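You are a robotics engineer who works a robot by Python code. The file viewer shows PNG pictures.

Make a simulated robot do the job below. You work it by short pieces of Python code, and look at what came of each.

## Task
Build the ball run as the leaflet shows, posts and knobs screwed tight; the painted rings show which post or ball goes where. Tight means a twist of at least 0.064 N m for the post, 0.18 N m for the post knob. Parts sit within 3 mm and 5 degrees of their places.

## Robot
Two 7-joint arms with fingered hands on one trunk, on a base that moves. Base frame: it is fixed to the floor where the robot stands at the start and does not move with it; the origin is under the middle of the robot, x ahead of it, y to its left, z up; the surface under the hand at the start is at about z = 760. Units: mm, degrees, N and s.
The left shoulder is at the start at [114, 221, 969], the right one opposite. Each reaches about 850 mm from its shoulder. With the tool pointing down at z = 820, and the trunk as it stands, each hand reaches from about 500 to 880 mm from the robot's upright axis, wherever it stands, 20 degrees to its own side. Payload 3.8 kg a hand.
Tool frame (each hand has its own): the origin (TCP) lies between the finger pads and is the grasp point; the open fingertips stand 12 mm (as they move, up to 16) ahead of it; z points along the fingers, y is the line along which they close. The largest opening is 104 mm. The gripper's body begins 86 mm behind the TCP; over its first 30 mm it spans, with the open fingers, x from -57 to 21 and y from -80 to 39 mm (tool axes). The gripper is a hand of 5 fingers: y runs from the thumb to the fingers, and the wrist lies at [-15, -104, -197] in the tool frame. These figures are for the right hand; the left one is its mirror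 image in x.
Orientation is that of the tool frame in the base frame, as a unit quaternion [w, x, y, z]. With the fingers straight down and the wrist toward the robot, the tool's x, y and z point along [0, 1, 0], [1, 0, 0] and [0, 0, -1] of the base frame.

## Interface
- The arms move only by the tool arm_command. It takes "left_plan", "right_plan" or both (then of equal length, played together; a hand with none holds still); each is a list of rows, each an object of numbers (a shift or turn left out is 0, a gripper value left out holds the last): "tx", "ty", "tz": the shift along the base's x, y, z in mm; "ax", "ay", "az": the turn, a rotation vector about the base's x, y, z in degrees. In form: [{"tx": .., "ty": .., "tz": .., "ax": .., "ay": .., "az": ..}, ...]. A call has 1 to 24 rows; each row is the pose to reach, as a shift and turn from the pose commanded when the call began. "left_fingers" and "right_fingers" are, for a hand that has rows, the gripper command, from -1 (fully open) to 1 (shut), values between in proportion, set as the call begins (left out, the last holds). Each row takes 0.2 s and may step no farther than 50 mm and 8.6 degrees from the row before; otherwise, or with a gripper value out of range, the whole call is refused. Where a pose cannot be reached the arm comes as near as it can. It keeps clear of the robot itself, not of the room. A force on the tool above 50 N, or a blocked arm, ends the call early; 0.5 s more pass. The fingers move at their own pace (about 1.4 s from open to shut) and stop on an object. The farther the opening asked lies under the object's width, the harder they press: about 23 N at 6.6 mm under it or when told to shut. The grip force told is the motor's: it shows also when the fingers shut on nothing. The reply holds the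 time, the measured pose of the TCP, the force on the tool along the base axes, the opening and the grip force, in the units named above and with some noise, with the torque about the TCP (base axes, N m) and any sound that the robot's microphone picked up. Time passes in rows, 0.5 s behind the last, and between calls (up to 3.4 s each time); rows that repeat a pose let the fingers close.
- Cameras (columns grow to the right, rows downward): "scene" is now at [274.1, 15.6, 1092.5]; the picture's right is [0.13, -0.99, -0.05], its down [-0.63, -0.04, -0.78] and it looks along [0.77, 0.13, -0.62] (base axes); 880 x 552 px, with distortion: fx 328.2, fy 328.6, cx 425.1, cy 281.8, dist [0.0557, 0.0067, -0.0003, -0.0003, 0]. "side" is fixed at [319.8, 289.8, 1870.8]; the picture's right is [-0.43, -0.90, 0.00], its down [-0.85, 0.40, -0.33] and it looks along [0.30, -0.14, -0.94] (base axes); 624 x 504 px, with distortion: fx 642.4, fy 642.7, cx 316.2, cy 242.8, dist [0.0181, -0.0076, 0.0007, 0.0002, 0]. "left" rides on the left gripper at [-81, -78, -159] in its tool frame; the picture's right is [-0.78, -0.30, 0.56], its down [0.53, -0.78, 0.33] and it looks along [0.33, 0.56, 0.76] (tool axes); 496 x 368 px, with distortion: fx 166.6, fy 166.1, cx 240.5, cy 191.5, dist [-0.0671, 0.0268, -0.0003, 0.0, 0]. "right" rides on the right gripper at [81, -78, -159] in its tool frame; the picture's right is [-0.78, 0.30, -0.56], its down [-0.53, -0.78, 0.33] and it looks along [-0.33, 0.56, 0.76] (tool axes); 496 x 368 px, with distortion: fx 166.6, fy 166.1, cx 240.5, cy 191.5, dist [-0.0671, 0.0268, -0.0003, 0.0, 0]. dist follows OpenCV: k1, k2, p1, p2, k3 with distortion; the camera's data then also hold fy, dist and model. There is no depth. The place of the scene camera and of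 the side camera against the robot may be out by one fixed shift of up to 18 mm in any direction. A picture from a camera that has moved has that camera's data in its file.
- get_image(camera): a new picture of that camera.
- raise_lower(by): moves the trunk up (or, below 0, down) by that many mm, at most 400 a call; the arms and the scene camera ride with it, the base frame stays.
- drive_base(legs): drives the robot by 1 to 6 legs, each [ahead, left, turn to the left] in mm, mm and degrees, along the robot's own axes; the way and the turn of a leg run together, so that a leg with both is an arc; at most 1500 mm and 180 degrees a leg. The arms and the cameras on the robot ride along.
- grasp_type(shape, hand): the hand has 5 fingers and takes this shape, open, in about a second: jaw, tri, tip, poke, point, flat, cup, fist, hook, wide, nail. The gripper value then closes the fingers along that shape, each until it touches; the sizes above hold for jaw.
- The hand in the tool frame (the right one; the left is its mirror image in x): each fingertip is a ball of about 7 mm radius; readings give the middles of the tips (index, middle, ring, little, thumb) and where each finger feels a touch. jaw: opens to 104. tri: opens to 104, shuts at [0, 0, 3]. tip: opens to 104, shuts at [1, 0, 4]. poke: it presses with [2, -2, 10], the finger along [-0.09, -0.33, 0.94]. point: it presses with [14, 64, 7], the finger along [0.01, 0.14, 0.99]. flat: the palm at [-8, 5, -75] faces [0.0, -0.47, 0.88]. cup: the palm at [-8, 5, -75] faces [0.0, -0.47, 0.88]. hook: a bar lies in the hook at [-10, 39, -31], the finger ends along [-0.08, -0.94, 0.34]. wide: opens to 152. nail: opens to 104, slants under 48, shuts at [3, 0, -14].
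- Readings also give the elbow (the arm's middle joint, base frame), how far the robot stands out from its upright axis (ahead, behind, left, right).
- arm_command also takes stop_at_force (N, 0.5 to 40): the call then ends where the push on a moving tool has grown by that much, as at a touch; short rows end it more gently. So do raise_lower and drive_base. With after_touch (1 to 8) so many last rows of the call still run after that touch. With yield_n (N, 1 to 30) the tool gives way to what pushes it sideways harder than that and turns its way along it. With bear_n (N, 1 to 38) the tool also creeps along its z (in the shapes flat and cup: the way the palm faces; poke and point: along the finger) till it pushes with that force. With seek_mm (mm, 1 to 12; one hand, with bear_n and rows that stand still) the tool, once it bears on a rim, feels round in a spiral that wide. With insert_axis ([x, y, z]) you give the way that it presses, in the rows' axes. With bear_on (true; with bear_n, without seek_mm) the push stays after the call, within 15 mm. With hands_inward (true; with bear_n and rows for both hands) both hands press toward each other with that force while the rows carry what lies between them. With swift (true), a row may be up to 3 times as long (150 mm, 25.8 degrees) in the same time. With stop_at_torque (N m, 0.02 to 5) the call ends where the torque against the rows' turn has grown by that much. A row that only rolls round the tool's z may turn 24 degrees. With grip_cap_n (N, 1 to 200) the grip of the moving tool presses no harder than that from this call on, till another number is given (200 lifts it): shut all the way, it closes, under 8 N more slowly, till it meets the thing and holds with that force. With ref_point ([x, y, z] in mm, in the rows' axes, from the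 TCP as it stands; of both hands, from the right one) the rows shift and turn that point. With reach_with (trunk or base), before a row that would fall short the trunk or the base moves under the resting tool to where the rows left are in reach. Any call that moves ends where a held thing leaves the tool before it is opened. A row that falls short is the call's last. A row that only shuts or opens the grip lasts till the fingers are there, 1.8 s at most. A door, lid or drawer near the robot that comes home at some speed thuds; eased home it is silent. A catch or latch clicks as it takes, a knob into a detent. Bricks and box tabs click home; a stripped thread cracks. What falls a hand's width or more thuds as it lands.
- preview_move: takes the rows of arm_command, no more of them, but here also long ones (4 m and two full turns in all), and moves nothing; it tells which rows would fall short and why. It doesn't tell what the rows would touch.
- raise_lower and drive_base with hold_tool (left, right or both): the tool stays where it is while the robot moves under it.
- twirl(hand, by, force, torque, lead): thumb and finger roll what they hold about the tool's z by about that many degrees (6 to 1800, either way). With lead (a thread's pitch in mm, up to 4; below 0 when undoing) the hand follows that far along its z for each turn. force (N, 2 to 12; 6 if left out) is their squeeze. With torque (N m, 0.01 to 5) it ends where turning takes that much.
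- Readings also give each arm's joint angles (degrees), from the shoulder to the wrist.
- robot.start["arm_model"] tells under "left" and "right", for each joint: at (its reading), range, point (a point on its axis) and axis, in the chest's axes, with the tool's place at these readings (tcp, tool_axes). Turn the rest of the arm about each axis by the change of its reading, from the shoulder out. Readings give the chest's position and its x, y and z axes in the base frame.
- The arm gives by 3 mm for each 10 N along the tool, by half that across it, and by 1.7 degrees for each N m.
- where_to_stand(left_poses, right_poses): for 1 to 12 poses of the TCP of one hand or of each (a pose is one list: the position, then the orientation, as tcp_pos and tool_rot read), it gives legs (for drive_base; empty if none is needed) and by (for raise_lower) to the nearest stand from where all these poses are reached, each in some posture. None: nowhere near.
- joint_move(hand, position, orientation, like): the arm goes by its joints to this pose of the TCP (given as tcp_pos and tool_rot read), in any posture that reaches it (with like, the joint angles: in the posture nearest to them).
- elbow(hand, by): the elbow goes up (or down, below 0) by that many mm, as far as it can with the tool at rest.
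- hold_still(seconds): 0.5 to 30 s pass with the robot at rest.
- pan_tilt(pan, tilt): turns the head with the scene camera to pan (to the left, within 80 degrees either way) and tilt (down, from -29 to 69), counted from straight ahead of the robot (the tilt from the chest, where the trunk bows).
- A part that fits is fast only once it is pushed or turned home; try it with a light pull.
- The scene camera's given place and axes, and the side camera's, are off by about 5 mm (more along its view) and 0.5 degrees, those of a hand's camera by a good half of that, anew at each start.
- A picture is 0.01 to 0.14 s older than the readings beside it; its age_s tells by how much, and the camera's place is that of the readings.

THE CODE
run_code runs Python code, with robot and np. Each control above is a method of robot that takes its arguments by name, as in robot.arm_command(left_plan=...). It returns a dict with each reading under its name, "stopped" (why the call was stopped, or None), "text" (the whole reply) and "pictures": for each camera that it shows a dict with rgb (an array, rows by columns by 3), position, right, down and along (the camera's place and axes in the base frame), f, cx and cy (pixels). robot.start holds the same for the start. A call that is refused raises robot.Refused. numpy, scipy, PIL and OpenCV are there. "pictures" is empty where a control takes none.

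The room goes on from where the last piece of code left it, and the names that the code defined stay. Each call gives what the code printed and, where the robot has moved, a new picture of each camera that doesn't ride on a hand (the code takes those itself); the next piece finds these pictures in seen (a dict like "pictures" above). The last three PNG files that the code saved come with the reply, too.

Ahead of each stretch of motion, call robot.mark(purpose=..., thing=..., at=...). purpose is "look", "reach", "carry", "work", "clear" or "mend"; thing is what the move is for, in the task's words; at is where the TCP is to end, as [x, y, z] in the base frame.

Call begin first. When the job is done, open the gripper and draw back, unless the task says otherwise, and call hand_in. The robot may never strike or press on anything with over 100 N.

Request:
begin()

```text
The code runs in /workdir/runs/start0.
clock: 0.0
left_tcp_pos: [420.5, 209.3, 1076.4]
left_tool_rot: [0.0, 0.707, 0.707, 0.0]
left_force: [0.1, 0.7, -1.1]
left_moment: [0.01, -0.01, -0.02]
left_finger_gap: 103.7
left_grip_force: 0.1
left_shape: jaw
left_fingertips: [[-6.2, 57.6, 2.7], [11.0, 58.5, 4.3], [27.6, 59.3, 0.1], [42.7, 57.0, -18.2], [0.0, -59.2, 2.1]]
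left_joint angles: [135.5, 59.9, -53.4, 119.4, 97.0, -115.2, 59.0]
left_elbow: [258.1, 459.8, 1050.5]
right_tcp_pos: [477.5, -141.5, 1065.3]
right_tool_rot: [0.0, 0.707, 0.707, 0.0]
right_force: [-0.2, 0.3, -0.2]
right_moment: [0.0, -0.01, 0.02]
right_finger_gap: 103.5
right_grip_force: 0.1
right_shape: jaw
right_fingertips: [[6.4, 57.9, 2.9], [-10.9, 58.6, 4.2], [-28.0, 59.3, -0.1], [-43.1, 57.3, -20.2], [0.7, -59.5, 1.0]]
right_joint angles: [129.8, 44.0, -54.7, 112.0, 85.0, -115.2, 62.7]
right_elbow: [324.6, -407.6, 1056.5]
trunk travel left (down, up): [-75.0, 381.0]
robot x, y, heading: [1.5, 1.4, 0.0]
stands out: [553.0, 316.0, 538.0, 483.0]
chest position: [76.0, 0.3, 983.6]
chest axes: [[0.9295, 0.0, -0.3689], [0.0, 1.0, 0.0], [0.3689, 0.0, 0.9295]]
head pan, tilt: [7.9, 17.2]
at 0 s; pictures: scene, side
```

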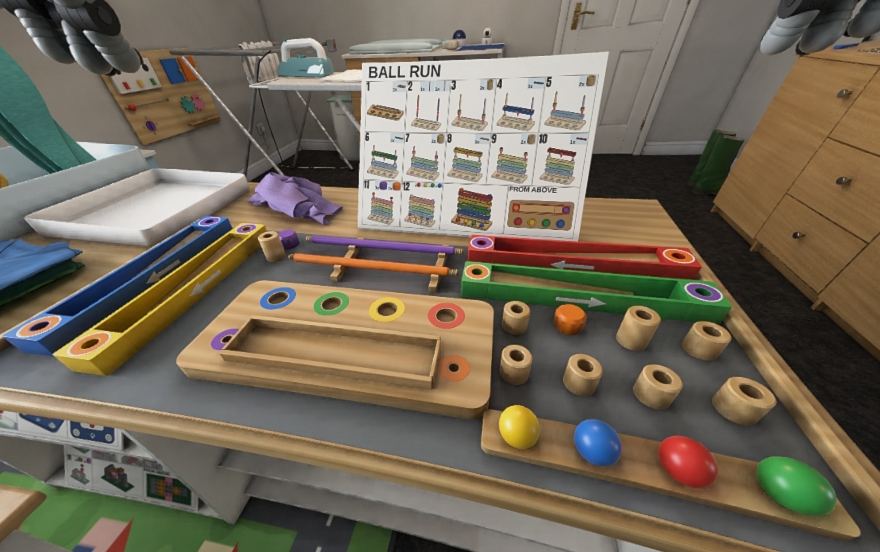

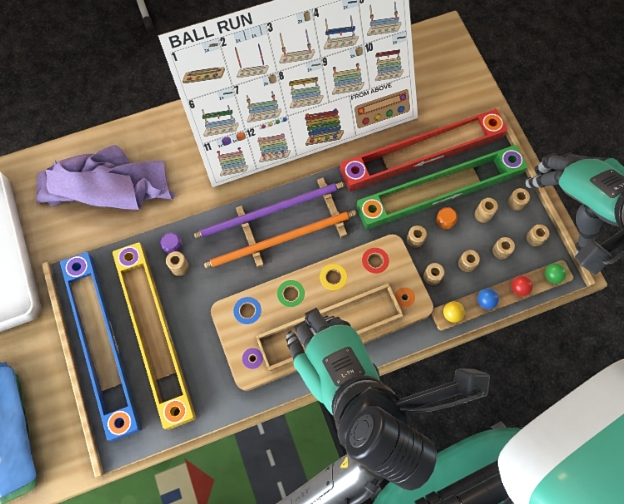

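```python
import numpy as np, cv2, os
from PIL import Image
print(os.getcwd())
st=robot.start
print(st.keys())
for k,v in st['pictures'].items():
    print(k,{a:(b if a!='rgb' else b.shape) for a,b in v.items()})
print(st['arm_model'])
sc=st['pictures']['scene']['rgb']; sd=st['pictures']['side']['rgb']
Image.fromarray(sc).save('sc0.png'); Image.fromarray(sd).save('sd0.png')
def crop(img,x0,y0,x1,y1,s,name):
    Image.fromarray(img[y0:y1,x0:x1]).resize(((x1-x0)*s,(y1-y0)*s),Image.BICUBIC).save(name)
crop(sc,350,45,620,245,5,'c1.png')
crop(sd,150,0,430,195,5,'c2.png')
```

```text
/workdir/runs/start0
dict_keys(['stopped', 'text', 'clock', 'left_tcp_pos', 'left_tool_rot', 'left_force', 'left_moment', 'left_finger_gap', 'left_grip_force', 'left_shape', 'left_fingertips', 'left_joint angles', 'left_elbow', 'right_tcp_pos', 'right_tool_rot', 'right_force', 'right_moment', 'right_finger_gap', 'right_grip_force', 'right_shape', 'right_fingertips', 'right_joint angles', 'right_elbow', 'trunk travel left (down, up)', 'robot x, y, heading', 'stands out', 'chest position', 'chest axes', 'head pan, tilt', 'pictures', 'arm_model'])
scene {'position': array([ 274.1,   15.6, 1092.5]), 'right': array([ 0.1273, -0.9906, -0.0505]), 'down': array([-0.6253, -0.0406, -0.7793]), 'along': array([ 0.77  ,  0.1307, -0.6246]), 'f': 328.2, 'cx': 425.1, 'cy': 281.8, 'fy': 328.6, 'dist': array([ 0.0557,  0.0067, -0.0003, -0.0003,  0.    ]), 'model': 'radial', 'age_s': 0.109, 'rgb': (552, 880, 3)}
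right {'position': array([ 398.3,  -60. , 1224.4]), 'right': array([ 0.2952, -0.7769,  0.5561]), 'down': array([-0.7782, -0.5332, -0.3318]), 'along': array([ 0.5543, -0.3348, -0.762 ]), 'f': 166.6, 'cx': 240.5, 'cy': 191.5, 'fy': 166.1, 'dist': array([-0.0671,  0.0268, -0.0003,  0.    ,  0.    ]), 'model': 'radial', 'age_s': 0.102, 'rgb': (368, 496, 3)}
left {'position': array([ 341.1,  127.5, 1233.7]), 'right': array([-0.2948, -0.7762, -0.5573]), 'down': array([-0.7776,  0.5339, -0.3322]), 'along': array([ 0.5554,  0.3353, -0.761 ]), 'f': 166.6, 'cx': 240.5, 'cy': 191.5, 'fy': 166.1, 'dist': array([-0.0671,  0.0268, -0.0003,  0.    ,  0.    ]), 'model': 'radial', 'age_s': 0.112, 'rgb': (368, 496, 3)}
side {'position': array([ 319.8,  289.8, 1870.8]), 'right': array([-0.4279, -0.9038,  0.    ]), 'down': array([-0.8537,  0.4042, -0.3284]), 'along': array([ 0.2968, -0.1405, -0.9445]), 'f': 642.4, 'cx': 316.2, 'cy': 242.8, 'fy': 642.7, 'dist': array([ 0.0181, -0.0076,  0.0007,  0.0002,  0.    ]), 'model': 'radial', 'age_s': 0.113, 'rgb': (504, 624, 3)}
{'left': {'at': [135.55, 59.95, -53.36, 119.45, 96.98, -115.17, 58.97], 'range': [[-66.0, 170.0], [-23.0, 147.0], [-147.0, 147.0], [2.0, 144.0], [-164.0, 164.0], [-115.0, 115.0], [-172.0, 172.0]], 'point': [[39.6, 152.1, 0.2], [39.6, 221.1, 0.2], [70.3, 296.9, 31.5], [143.7, 461.9, 131.6], [141.0, 397.0, 219.2], [114.3, 224.0, 357.4], [161.2, 224.1, 328.8]], 'axis': [[0.0, -1.0, 0.0], [-0.7141, 0.0, 0.7001], [-0.3506, -0.8655, -0.3576], [0.9346, -0.2989, -0.1929], [0.1201, 0.7755, -0.6198], [-0.4459, -0.5157, -0.7316], [-0.8539, -0.0002, 0.5205]], 'slides': [False, False, False, False, False, False, False], 'tcp': [284.1, 209.1, 212.6], 'tool_axes': [[-0.0003, 1.0, -0.0001], [0.9295, 0.0003, 0.3687], [0.3687, 0.0, -0.9295]]},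 'right': {'at': [129.79, 44.02, -54.67, 111.98, 85.0, -115.17, 62.68], 'range': [[-66.0, 170.0], [-23.0, 147.0], [-147.0, 147.0], [2.0, 144.0], [-164.0, 164.0], [-115.0, 115.0], [-172.0, 172.0]], 'point': [[39.6, -152.1, 0.1], [39.6, -221.1, 0.1], [88.0, -282.0, 40.5], [202.8, -406.7, 158.5], [203.4, -334.9, 240.5], [170.8, -155.5, 369.0], [217.7, -155.6, 340.4]], 'axis': [[0.0, -1.0, 0.0], [0.6402, 0.0, -0.7682], [0.5525, -0.6949, 0.4603], [-0.831, -0.4159, 0.3695], [-0.1462, 0.8041, 0.5762], [0.4622, -0.4594, 0.7585], [0.8538, -0.0005, -0.5206]], 'slides': [False, False, False, False, False, False, False], 'tcp': [340.6, -140.6, 224.1], 'tool_axes': [[0.0007, 1.0, 0.0002], [0.9296, -0.0008, 0.3686], [0.3686, -0.0001, -0.9296]]}}
at 0 s; pictures: sd0.png, c1.png, c2.png
```

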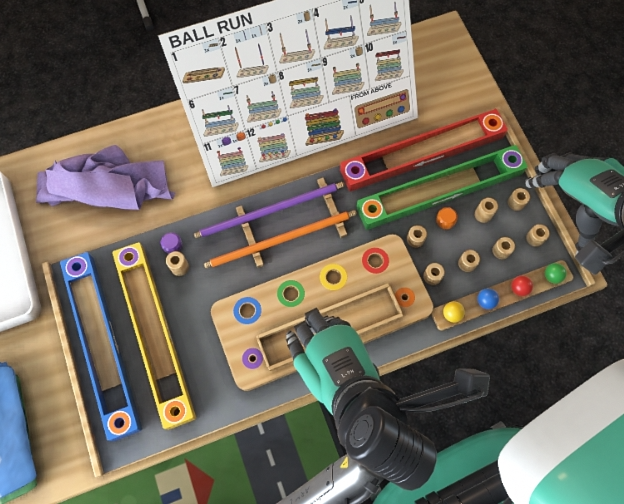

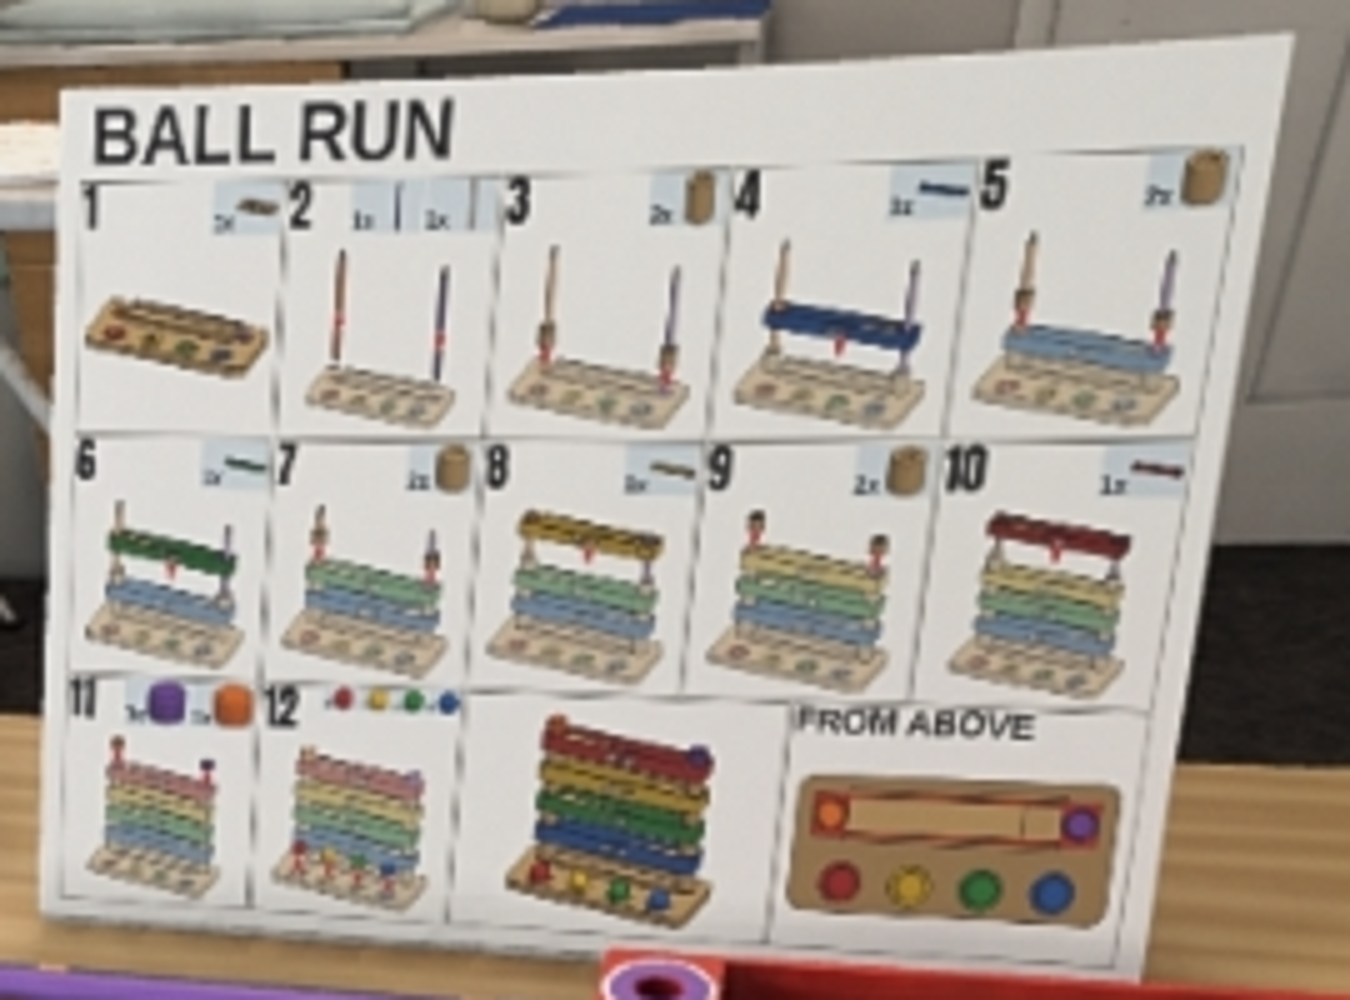

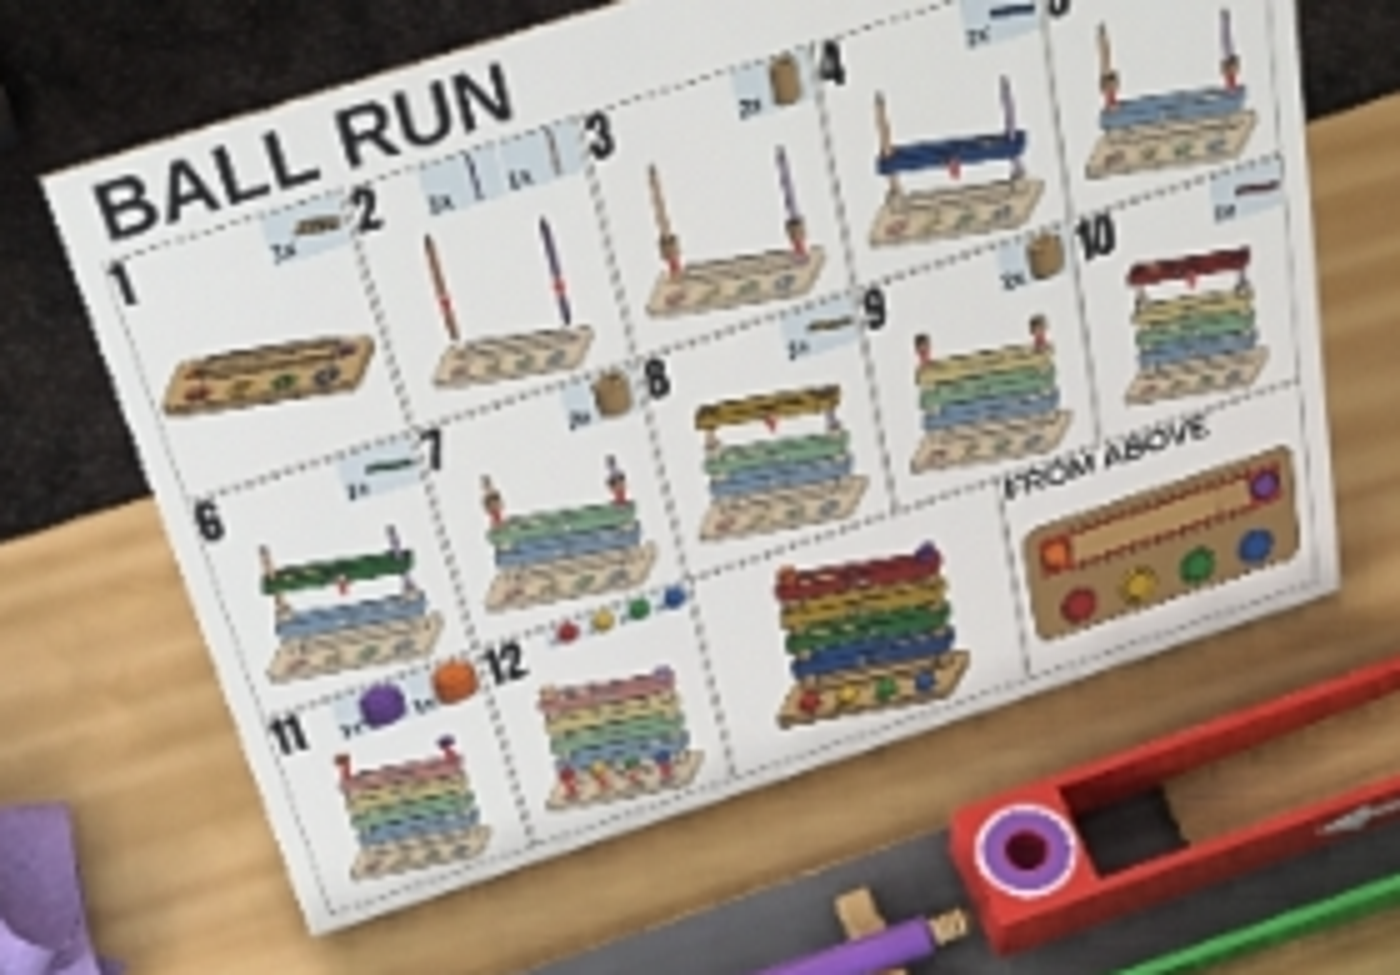

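```python
def grab(cam,n=6):
    ps=[]
    for i in range(n):
        r=robot.get_image(camera=cam)
        ps.append(r['pictures'][cam])
    p=dict(ps[-1]); p['rgb']=np.clip(np.mean([q['rgb'].astype(float) for q in ps],0)+.5,0,255).astype(np.uint8)
    return p
r=robot.get_image(camera='scene'); print(r.keys(), r['text'])
P0={c:grab(c) for c in ['scene','side','left','right']}
sc=P0['scene']['rgb']; sd=P0['side']['rgb']
crop(sc,440,220,880,552,3,'c1.png')
crop(sc,0,190,500,430,3,'c2.png')
Image.fromarray(np.hstack([P0['left']['rgb'],P0['right']['rgb']])).resize((496*4,368*2),Image.BICUBIC).save('c3.png')
```

```text
dict_keys(['stopped', 'text', 'taken', 'pictures']) taken
at 0 s; pictures: c1.png, c2.png, c3.png
```

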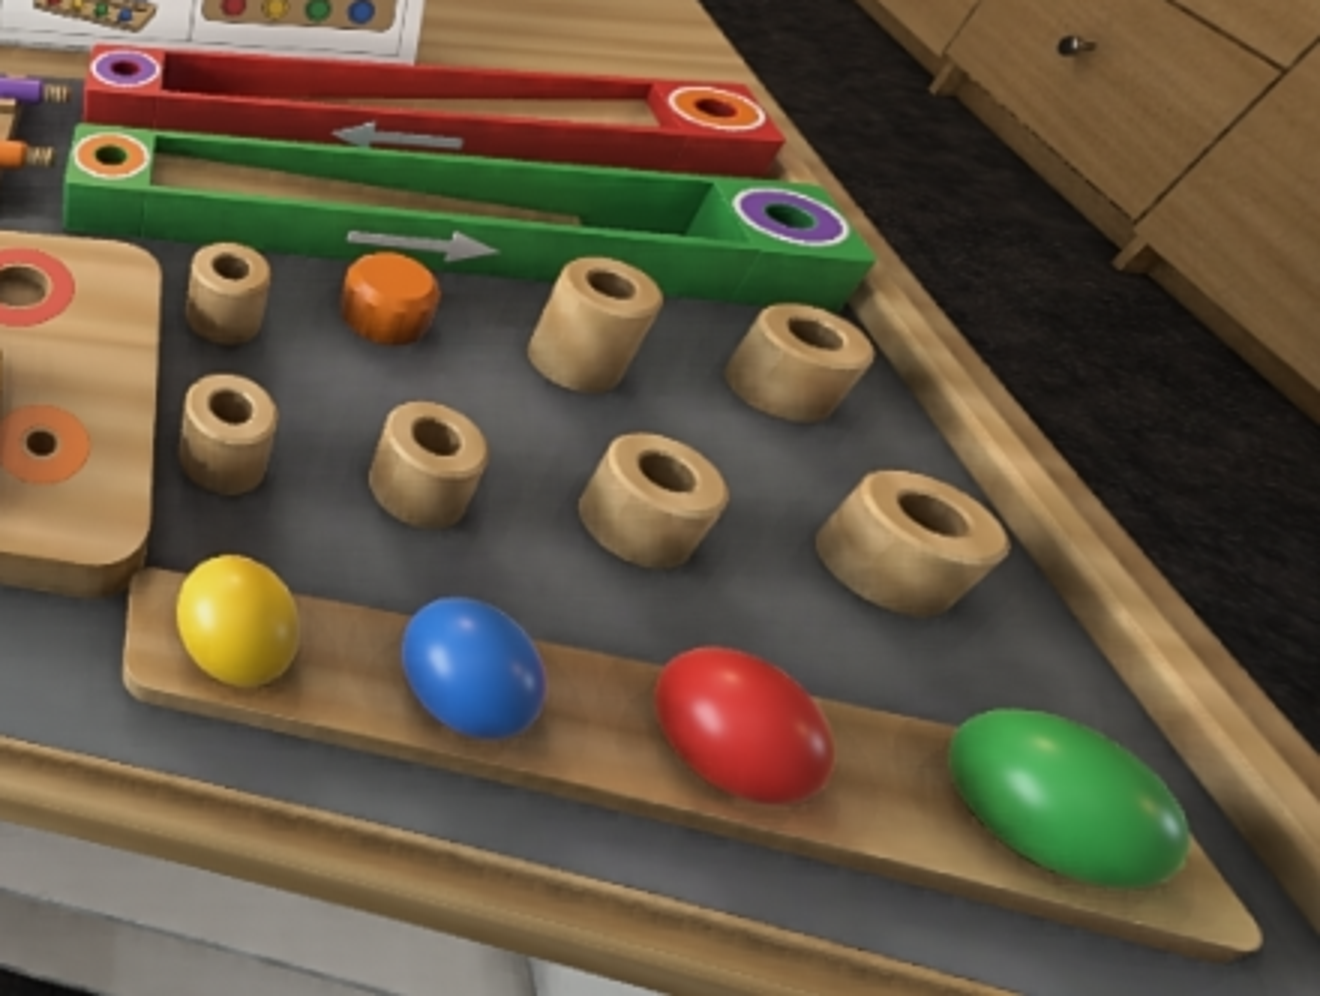

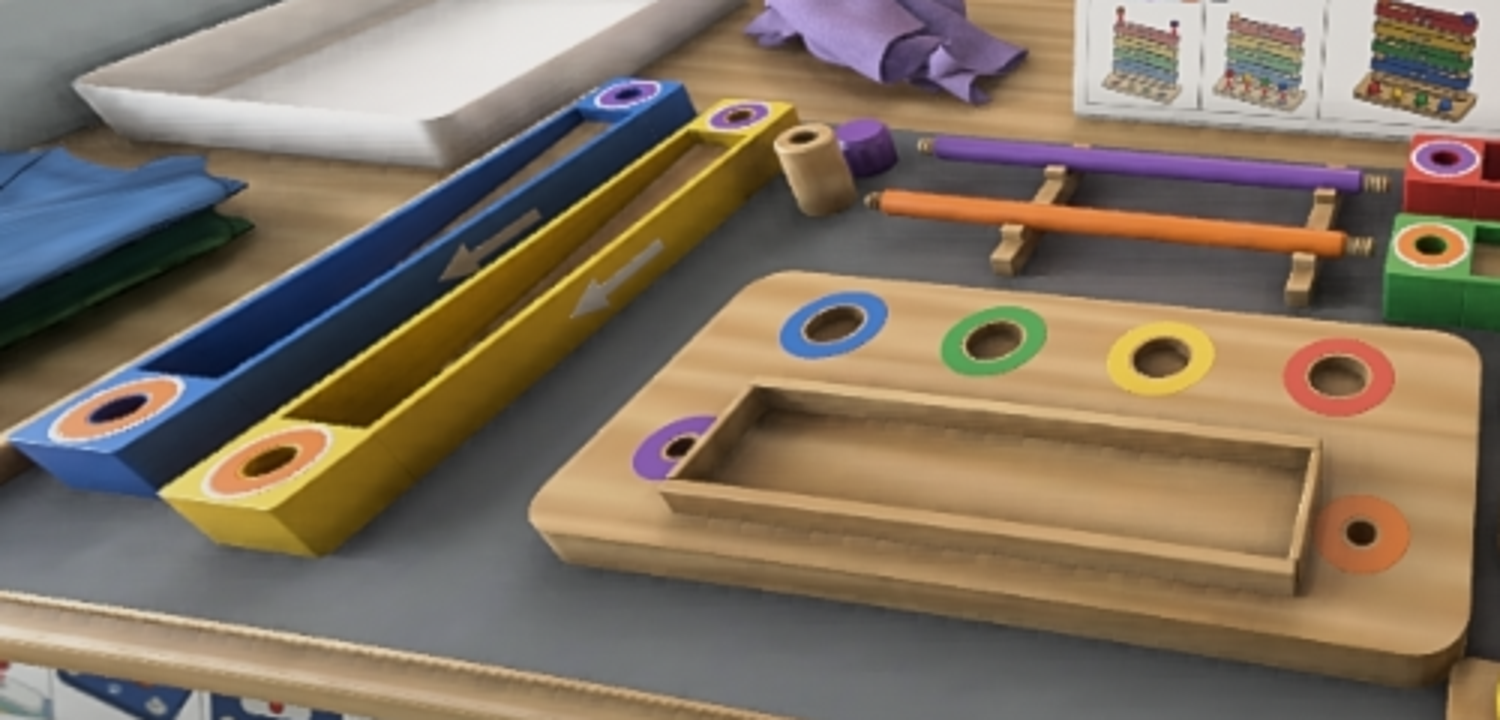

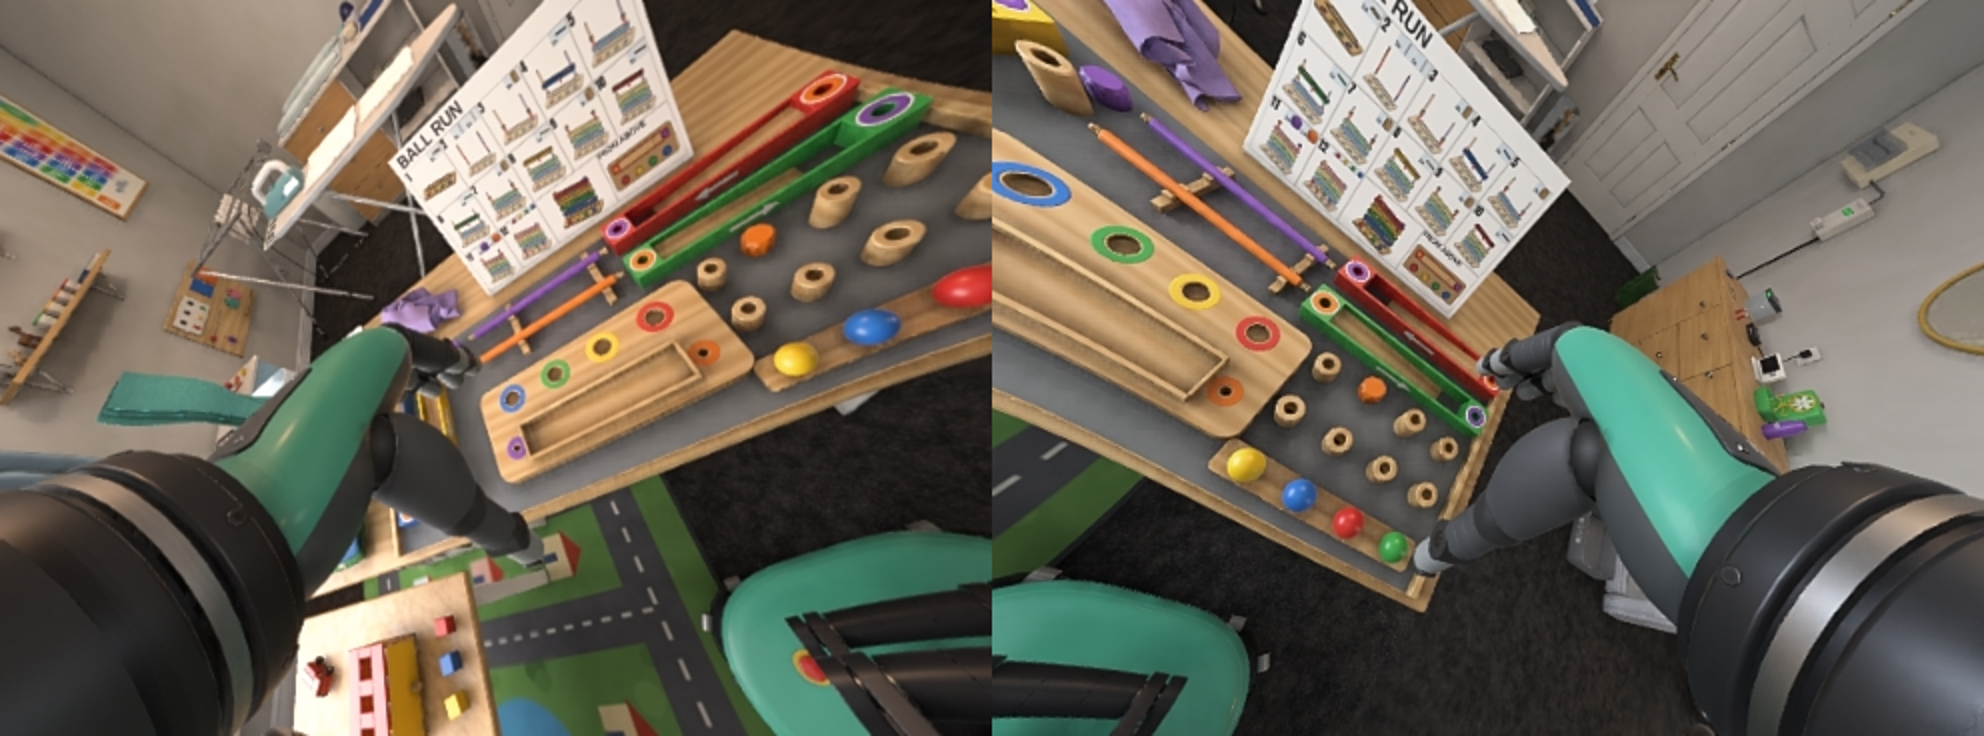

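```python
from PIL import ImageDraw
def cropg(img,x0,y0,x1,y1,s,name,step=10,pts=None,lines=None):
    im=Image.fromarray(img[y0:y1,x0:x1]).resize(((x1-x0)*s,(y1-y0)*s),Image.BICUBIC)
    d=ImageDraw.Draw(im)
    if step:
        for x in range((x0//step+1)*step,x1,step):
            X=(x-x0+.5)*s; d.line([X,0,X,6],fill=(255,255,0)); d.text((X+2,6),str(x),fill=(255,255,0))
        for y in range((y0//step+1)*step,y1,step):
            Y=(y-y0+.5)*s; d.line([0,Y,6,Y],fill=(255,255,0)); d.text((8,Y-4),str(y),fill=(255,255,0))
    if pts is not None:
        for p in pts:
            X=(p[0]-x0+.5)*s;Y=(p[1]-y0+.5)*s
            d.line([X-4,Y,X+4,Y],fill=(0,255,255));d.line([X,Y-4,X,Y+4],fill=(0,255,255))
    if lines is not None:
        for L in lines:
            d.line([((p[0]-x0+.5)*s,(p[1]-y0+.5)*s) for p in L],fill=(0,255,255))
    if name: im.save(name)
    return im
cropg(sd,330,95,610,345,5,'c1.png',20)
cropg(sd,40,170,370,460,4,'c2.png',20)
cropg(sc,250,215,490,305,7,'c3.png',10)
```

```text
at 0 s; pictures: c1.png, c2.png, c3.png
```

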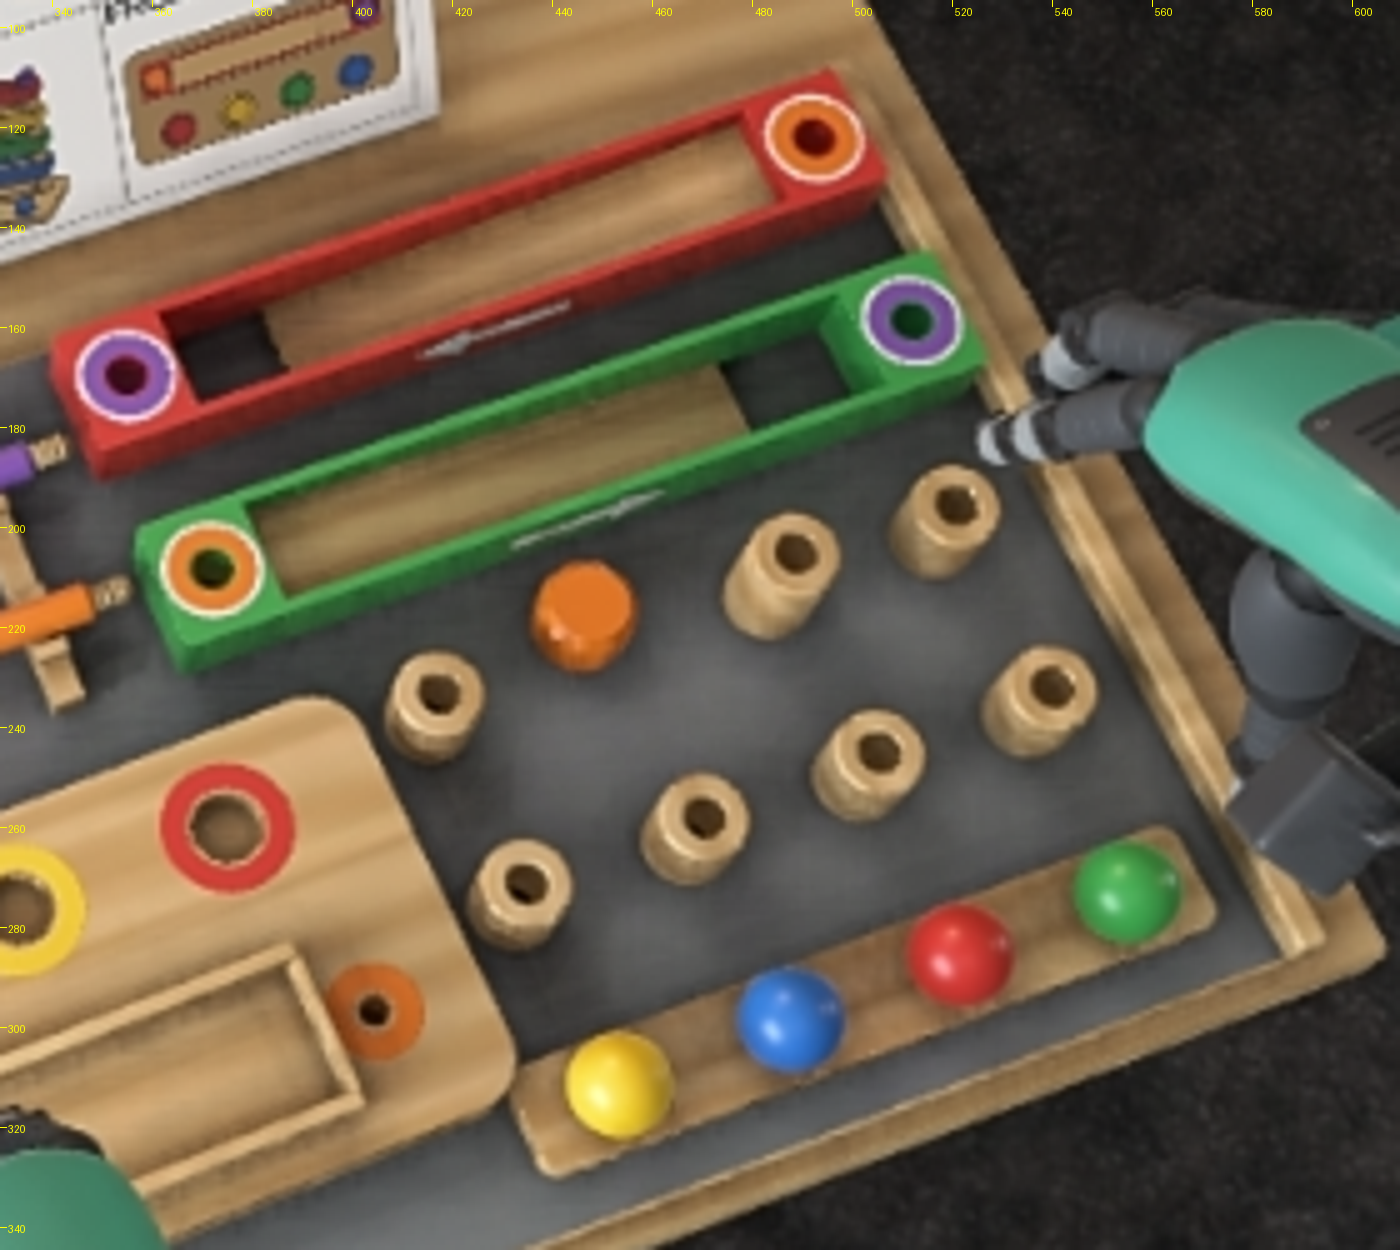

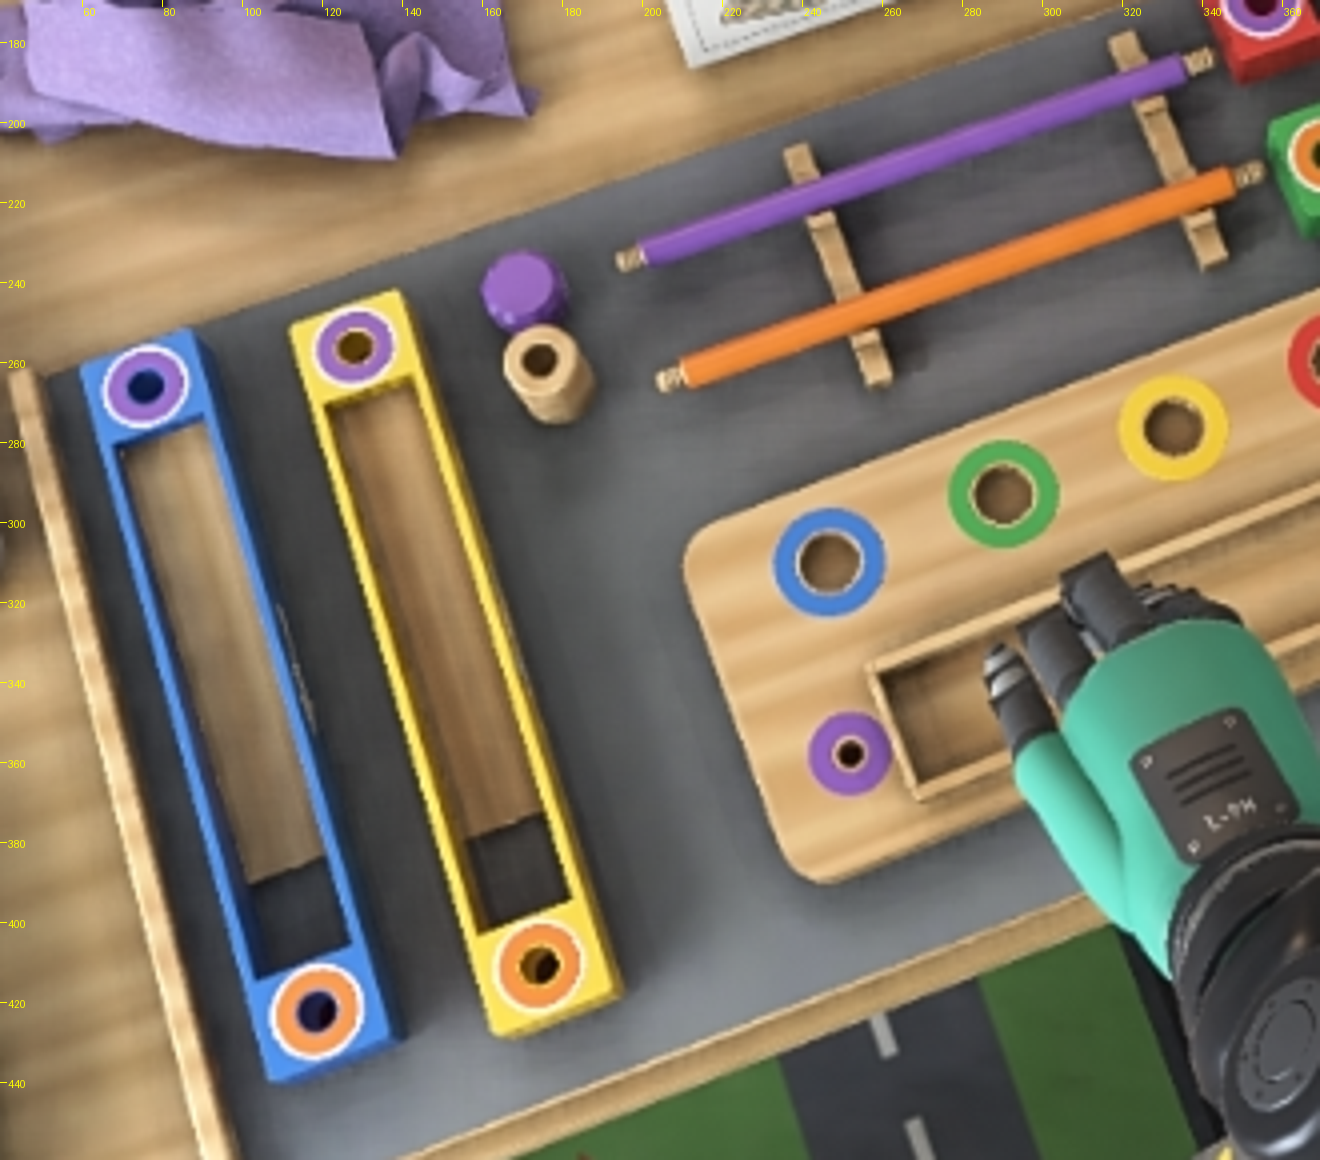

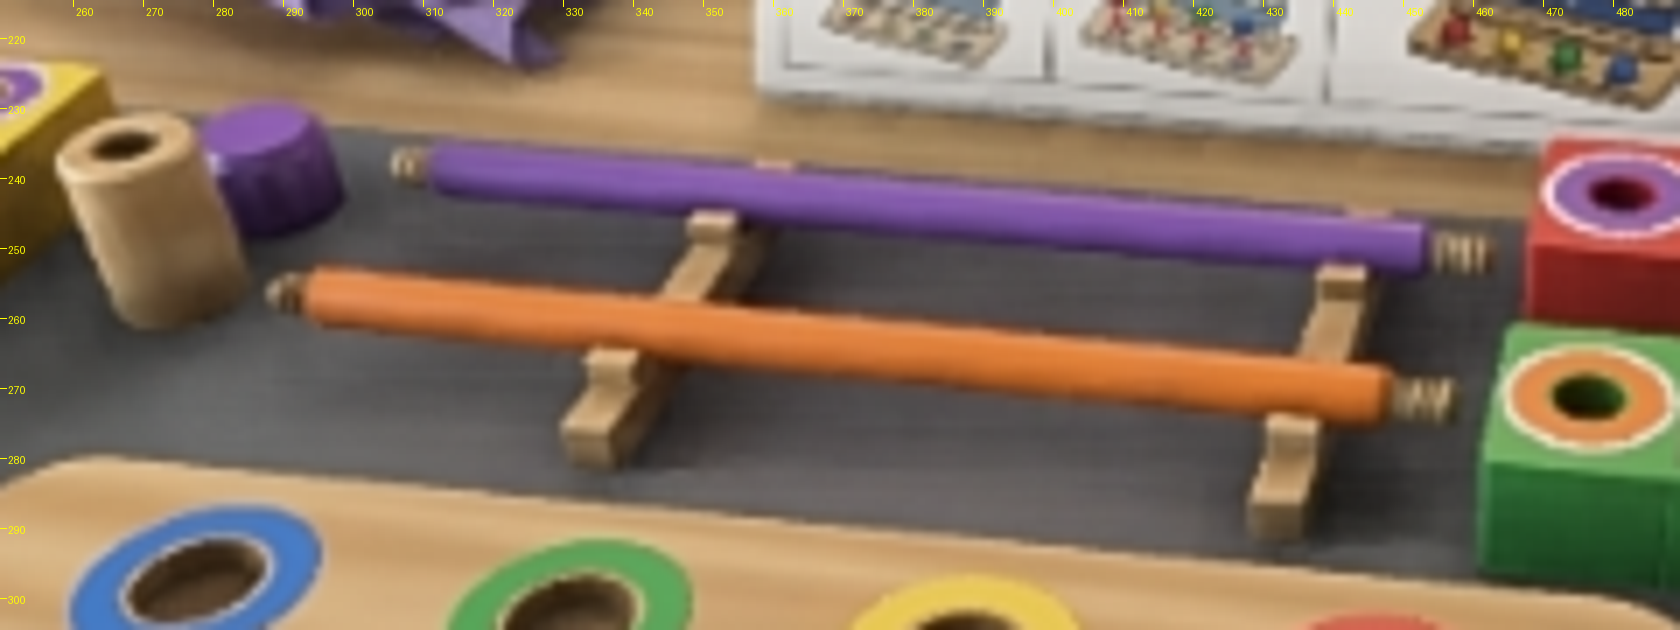

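```python
from scipy.spatial.transform import Rotation as Rot
from scipy.optimize import least_squares
from scipy import ndimage as ndi
np.set_printoptions(precision=2,suppress=True,linewidth=160)
def camR(p):
    M=np.array([p['right'],p['down'],p['along']],float)
    u,s,vt=np.linalg.svd(M); return u@vt
def proj(p,X):
    X=np.atleast_2d(np.array(X,float)); c=(X-p['position'])@camR(p).T
    x=c[:,0]/c[:,2]; y=c[:,1]/c[:,2]; k1,k2,p1,p2,k3=p['dist']; r2=x*x+y*y
    f=1+k1*r2+k2*r2*r2+k3*r2**3
    xd=x*f+2*p1*x*y+p2*(r2+2*x*x); yd=y*f+p1*(r2+2*y*y)+2*p2*x*y
    return np.c_[xd*p['f']+p['cx'],yd*p['fy']+p['cy']]
def ray(p,uv):
    uv=np.atleast_2d(np.array(uv,float))
    xd=(uv[:,0]-p['cx'])/p['f']; yd=(uv[:,1]-p['cy'])/p['fy']; x=xd.copy(); y=yd.copy()
    k1,k2,p1,p2,k3=p['dist']
    for i in range(40):
        r2=x*x+y*y; f=1+k1*r2+k2*r2*r2+k3*r2**3
        x=(xd-2*p1*x*y-p2*(r2+2*x*x))/f; y=(yd-p1*(r2+2*y*y)-2*p2*x*y)/f
    d=np.c_[x,y,np.ones_like(x)]@camR(p)
    return d/np.linalg.norm(d,axis=1)[:,None]
def onz(p,uv,z):
    d=ray(p,uv); t=(z-p['position'][2])/d[:,2]; return p['position']+d*t[:,None]
def tri(obs):
    A=np.zeros((3,3));b=np.zeros(3)
    for p,uv in obs:
        d=ray(p,uv)[0]; M=np.eye(3)-np.outer(d,d); A+=M;b+=M@p['position']
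    return np.linalg.solve(A,b)
def c2p(X,Y,x0,y0,s): return (x0+X/s-.5,y0+Y/s-.5)
s1=lambda X,Y:c2p(X,Y,330,95,5); s2=lambda X,Y:c2p(X,Y,40,170,4)
a1=lambda X,Y:c2p(X,Y,440,220,3); a2=lambda X,Y:c2p(X,Y,0,190,3); a3=lambda X,Y:c2p(X,Y,250,215,7)
hl=lambda X,Y:c2p(X,Y,0,0,2); hr=lambda X,Y:c2p(X-992,Y,0,0,2)
OB={
'redP':dict(side=s1(126,375),scene=a1(125,68),left=hl(618,229),right=hr(1357,270)),
'redO':dict(side=s1(815,138),scene=a1(716,107),left=hl(824,89)),
'grnO':dict(side=s1(212,568),scene=a1(112,156),left=hl(643,260),right=hr(1324,302)),
'grnP':dict(side=s1(912,320),scene=a1(790,216),left=hl(884,107),right=hr(1475,416)),
'bRed':dict(side=s1(227,828),scene=a2(1339,376),left=hl(655,316),right=hr(1258,333)),
'bYel':dict(side=s2(1173,427),scene=a2(1161,357),left=hl(602,346),right=hr(1195,291)),
'bGrn':dict(side=s2(1003,493),scene=a2(994,340),left=hl(555,374),right=hr(1123,244)),
'bBlu':dict(side=s2(829,562),scene=a2(834,324),left=hl(512,398),right=hr(1025,185)),
'bOra':dict(side=s1(375,1011),scene=a2(1361,533),left=hl(704,352),right=hr(1225,391)),
'bPur':dict(side=s2(850,753),scene=a2(683,446),left=hl(517,447)),
'bluP':dict(side=s2(146,386),scene=a2(628,94)),
'bluO':dict(side=s2(317,1011),scene=a2(118,409)),
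'yelP':dict(side=s2(355,347),scene=a2(738,116)),
'yelO':dict(side=s2(540,965),scene=a2(269,461)),
'sA':dict(side=s1(438,693),scene=a1(231,266),left=hl(712,269),right=hr(1326,363)),
'sB':dict(side=s1(525,884),scene=a1(231,407),left=hl(748,309),right=hr(1291,408)),
'sC':dict(side=s1(704,818),scene=a1(435,436),left=hl(817,275),right=hr(1338,440)),
'sD':dict(side=s1(878,753),scene=a1(667,471),left=hl(902,233),right=hr(1383,467)),
'sE':dict(side=s1(1053,687),scene=a1(931,512),right=hr(1426,493)),
'sF':dict(side=s1(957,505),scene=a1(815,333),left=hl(929,146),right=hr(1448,447)),
'tR':dict(side=s1(795,552),scene=a1(610,284),left=hl(841,187),right=hr(1413,421)),
'tL':dict(side=s2(540,360),scene=a3(125,146),right=hr(1040,55)),
'ballY':dict(side=s1(619,1084),scene=a1(238,621),left=hl(796,358),right=hr(1246,464)),
'ballB':dict(side=s1(791,1019),scene=a1(474,668),left=hl(872,326),right=hr(1299,495)),
'ballR':dict(side=s1(961,955),scene=a1(744,724),right=hr(1348,522)),
'ballG':dict(side=s1(1127,891),scene=a1(1066,797),right=hr(1393,547)),
'kO':dict(side=s1(587,602),scene=a1(391,283),left=hl(759,236),right=hr(1372,386)),
'kP':dict(side=s2(521,286),scene=a3(255,128)),
'pPl':dict(side=s2(617,263),scene=a3(392,164),right=hr(1142,115)),
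'pPr':dict(side=s2(1211,58),scene=a3(1491,254),right=hr(1335,268)),
'pOl':dict(side=s2(657,383),scene=a3(268,291),right=hr(1090,124)),
'pOr':dict(side=s2(1263,172),scene=a3(1456,400),right=hr(1309,287),left=hl(622,275)),
}
names=list(OB); cams=['scene','side','left','right']
X0=np.array([tri([(P0[c],uv) for c,uv in OB[n].items()]) for n in names])
def adj(p,d):
    q=dict(p); R=Rot.from_rotvec(np.radians(d[3:6])).as_matrix()
    q['position']=p['position']+d[:3]
    for k in ['right','down','along']: q[k]=R@p[k]
    return q
sig={'scene':[10,.4],'side':[10,.4],'left':[2,.3],'right':[2,.3]}
def res(v):
    X=v[24:].reshape(-1,3); out=[]
    for i,c in enumerate(cams):
        d=v[6*i:6*i+6]; q=adj(P0[c],d)
        idx=[j for j,n in enumerate(names) if c in OB[n]]
        out+=list(((proj(q,X[idx])-np.array([OB[names[j]][c] for j in idx]))/.35).ravel())
        out+=list(d[:3]/sig[c][0])+list(d[3:]/sig[c][1])
    return np.array(out)
s=least_squares(res,np.r_[np.zeros(24),X0.ravel()],loss='soft_l1')
print(s.x[:24].reshape(4,6), np.sqrt(np.mean(s.fun**2)))
X=dict(zip(names,s.x[24:].reshape(-1,3)))
C0={c:adj(P0[c],s.x[6*i:6*i+6]) for i,c in enumerate(cams)}
for n in names: print(n,X[n],[np.round(proj(C0[c],X[n])[0]-uv,1).tolist() for c,uv in OB[n].items()])
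for a,b in [('redP','redO'),('grnP','grnO'),('bluP','bluO'),('yelP','yelO'),('bPur','bOra'),('pPl','pPr'),('pOl','pOr')]: print(a,np.linalg.norm(X[a]-X[b]),X[a]-X[b])
```

```text
[[11.92  2.18 -4.27 -0.24 -0.43  0.43]
 [ 9.66 -2.95 -6.34 -0.07  0.14 -0.16]
 [-2.63  0.57  0.21  0.13 -0.1   0.02]
 [ 1.17 -0.54  0.16  0.03  0.17 -0.19]] 0.8887481656693099
redP [758.54   2.04 799.38] [[-0.1, 0.1], [0.0, -0.1], [-0.0, -0.2], [-0.1, 0.4]]
redO [ 734.82 -274.4   800.27] [[-0.2, -0.0], [-0.2, 0.1], [0.4, -0.3]]
grnO [677.49   8.17 798.96] [[-0.1, 0.1], [-0.1, -0.1], [0.1, -0.1], [0.2, 0.3]]
grnP [ 654.77 -268.89  799.4 ] [[0.0, -0.2], [-0.1, -0.1], [0.8, 0.7], [-0.1, -0.1]]
bRed [590.57  45.82 791.75] [[0.0, -0.2], [0.1, -0.0], [-0.0, 0.2], [-0.2, 0.0]]
bYel [595.68 125.49 791.77] [[-0.0, -0.1], [0.0, -0.1], [0.1, 0.3], [-0.0, 0.0]]
bGrn [600.47 204.54 791.49] [[-0.0, 0.1], [0.2, 0.0], [-0.1, -0.1], [-0.1, -0.0]]
bBlu [604.53 283.92 791.98] [[0.1, 0.1], [-0.1, 0.1], [0.0, 0.2], [0.3, -0.6]]
bOra [509.97  30.69 792.38] [[-0.2, -0.0], [0.3, -0.1], [0.0, 0.3], [-0.2, -0.0]]
bPur [527.26 308.02 791.97] [[0.1, -0.3], [-0.0, 0.1], [-0.1, 0.3]]
bluP [801.16 519.22 798.99] [[-0.0, 0.1], [0.1, -0.1]]
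bluO [523.46 540.58 799.37] [[-0.0, -0.1], [-0.0, 0.1]]
yelP [778.8  432.   799.38] [[-0.1, 0.2], [0.2, -0.1]]
yelO [501.59 454.04 799.97] [[-0.0, -0.2], [-0.0, 0.1]]
sA [599.72 -41.45 802.01] [[0.1, 0.2], [-0.2, 0.1], [-0.1, -0.5], [0.6, 0.0]]
sB [526.58 -35.97 800.15] [[-0.0, -0.4], [-0.1, 0.2], [0.6, -0.5], [-0.5, -0.3]]
sC [ 519.17 -102.11  803.26] [[0.1, 0.3], [0.2, 0.1], [-0.4, -0.3], [-0.1, -0.4]]
sD [ 513.66 -169.17  803.49] [[0.4, 0.2], [0.0, -0.1], [-0.8, -0.1], [0.2, 0.4]]
sE [ 509.85 -237.42  801.44] [[-0.3, -0.1], [0.1, 0.0], [-0.1, 0.1]]
sF [ 583.22 -243.23  802.11] [[-0.1, 0.1], [0.3, 0.0], [-0.7, -0.1], [-0.1, 0.1]]
tR [ 588.46 -175.69  815.12] [[0.0, 0.5], [0.4, -0.1], [-0.4, 0.5], [0.6, -0.9]]
tL [732.62 360.77 814.35] [[-0.0, 0.4], [-0.6, -0.2], [0.6, 0.0]]
ballY [451.88 -32.77 791.39] [[-0.1, -0.1], [-0.1, -0.1], [0.2, 0.5], [0.2, 0.1]]
ballB [446.28 -97.43 791.83] [[0.2, -0.1], [-0.2, -0.0], [0.4, 0.3], [0.2, -0.2]]
ballR [ 440.45 -161.33  793.41] [[0.3, -0.1], [-0.1, -0.0], [0.0, 0.1]]
ballG [ 435.11 -225.82  793.03] [[0.6, 0.1], [-0.1, -0.0], [-0.0, -0.1]]
kO [ 610.32 -109.34  788.48] [[-0.4, 0.7], [0.1, -0.1], [-0.4, -0.1], [0.5, 0.8]]
kP [777.64 356.61 792.96] [[0.1, -0.4], [-0.3, 0.2]]
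pPl [770.79 315.09 788.18] [[-0.0, 0.1], [1.0, 0.1], [-0.2, -0.2]]
pPr [747.03  31.81 788.32] [[0.2, -0.3], [-0.0, 0.2], [-0.6, -0.4]]
pOl [711.46 320.25 788.54] [[-0.1, 0.0], [0.9, -0.1], [-0.5, 0.1]]
pOr [685.97  36.77 790.77] [[-0.2, -0.2], [-0.2, -0.0], [-0.5, 1.3], [1.0, -1.6]]
redP 277.4488000941178 [ 23.72 276.43  -0.88]
grnP 277.99820165124925 [ -22.72 -277.07    0.44]
bluP 278.521785321841 [277.7  -21.36  -0.39]
yelP 278.09052975723785 [277.22 -22.03  -0.59]
bPur 277.87345157296306 [ 17.29 277.33  -0.41]
pPl 284.27773320941765 [ 23.76 283.28  -0.14]
pOl 284.6352391009483 [ 25.49 283.48  -2.22]
at 0 s; pictures: none, as the robot has not moved
```

```python
def rect(p,O,U,V,ur,vr,s=4,grid=10,name=None):
    # image of the plane O+u*U+v*V ; u to the right, v up ; s px/mm
    O=np.array(O,float);U=np.array(U,float);V=np.array(V,float)
    us=np.arange(ur[0],ur[1],1/s); vs=np.arange(vr[1],vr[0],-1/s)
    uu,vv=np.meshgrid(us,vs); Xs=O+uu.reshape(-1,1)*U+vv.reshape(-1,1)*V
    uv=proj(p,Xs).astype(np.float32)
    out=cv2.remap(p['rgb'],uv[:,0].reshape(uu.shape),uv[:,1].reshape(uu.shape),cv2.INTER_CUBIC)
    im=Image.fromarray(out); d=ImageDraw.Draw(im)
    if grid:
        gu=np.arange(np.ceil(ur[0]/grid)*grid,ur[1],grid); gv=np.arange(np.ceil(vr[0]/grid)*grid,vr[1],grid)
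        for u in gu:
            d.text(((u-ur[0])*s+2,0),'%g'%u,fill=(255,255,0))
            for v in gv:
                x=(u-ur[0])*s;y=(vr[1]-v)*s; d.line([x-1,y,x+1,y],fill=(0,255,255));d.line([x,y-1,x,y+1],fill=(0,255,255))
        for v in gv: d.text((0,(vr[1]-v)*s-4),'%g'%v,fill=(255,255,0))
    if name: im.save(name)
    return im
def hcat(ims,name=None):
    W=sum(i.width for i in ims);H=max(i.height for i in ims); o=Image.new('RGB',(W,H));x=0
    for i in ims: o.paste(i,(x,0));x+=i.width
    if name:o.save(name)
    return o
def vcat(ims,name=None):
    W=max(i.width for i in ims);H=sum(i.height for i in ims); o=Image.new('RGB',(W,H));y=0
    for i in ims: o.paste(i,(0,y));y+=i.height
    if name:o.save(name)
    return o
unit=lambda v:np.array(v,float)/np.linalg.norm(v)
Z=np.array([0,0,1.])
bu=unit((X['bOra']-X['bPur'])*[1,1,0]); bv=np.cross(Z,bu); print(bu,bv)
rows=[]
for c in ['scene','side']:
    rows.append(hcat([rect(C0[c],X[n],bu,bv,(-30,30),(-30,30),5) for n in ['bOra','bRed','grnO','sB','tR','kO']]))
rows.append(hcat([rect(C0['scene'],X[n]+[0,0,0],bu,Z,(-30,30),(-50,10),5) for n in ['sA','sB','tR','tL','kO','kP']]))
vcat(rows,'c1.png')
pu=unit((X['pOr']-X['pOl'])*[1,1,0]); pv=np.cross(Z,pu)
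rows=[]
for a in ['pOl','pPl']:
    o=X[a].copy();o[2]=788.5
    rows.append(rect(C0['side'],o,pu,pv,(-10,300),(-20,20),6))
    for c in ['scene','right']:
        d=o+140*pu-C0[c]['position']; w=unit(np.cross(pu,d)); w*=np.sign(w[2])
        rows.append(rect(C0[c],o,pu,w,(-10,300),(-15,15),6))
vcat(rows,'c2.png')
gu=unit((X['grnP']-X['grnO'])*[1,1,0]); gv=np.cross(Z,gu)
vcat([rect(C0['side'],X['grnO'],gu,gv,(-30,310),(-40,40),5),rect(C0['scene'],X['grnO'],gu,gv,(-30,310),(-40,40),5),rect(C0['scene'],X['grnO']-23*gv,gu,Z,(-30,310),(-45,10),5)],'c3.png')
```

```text
[-0.06 -1.    0.  ] [ 1.   -0.06  0.  ]
at 0 s; pictures: c1.png, c2.png, c3.png
```

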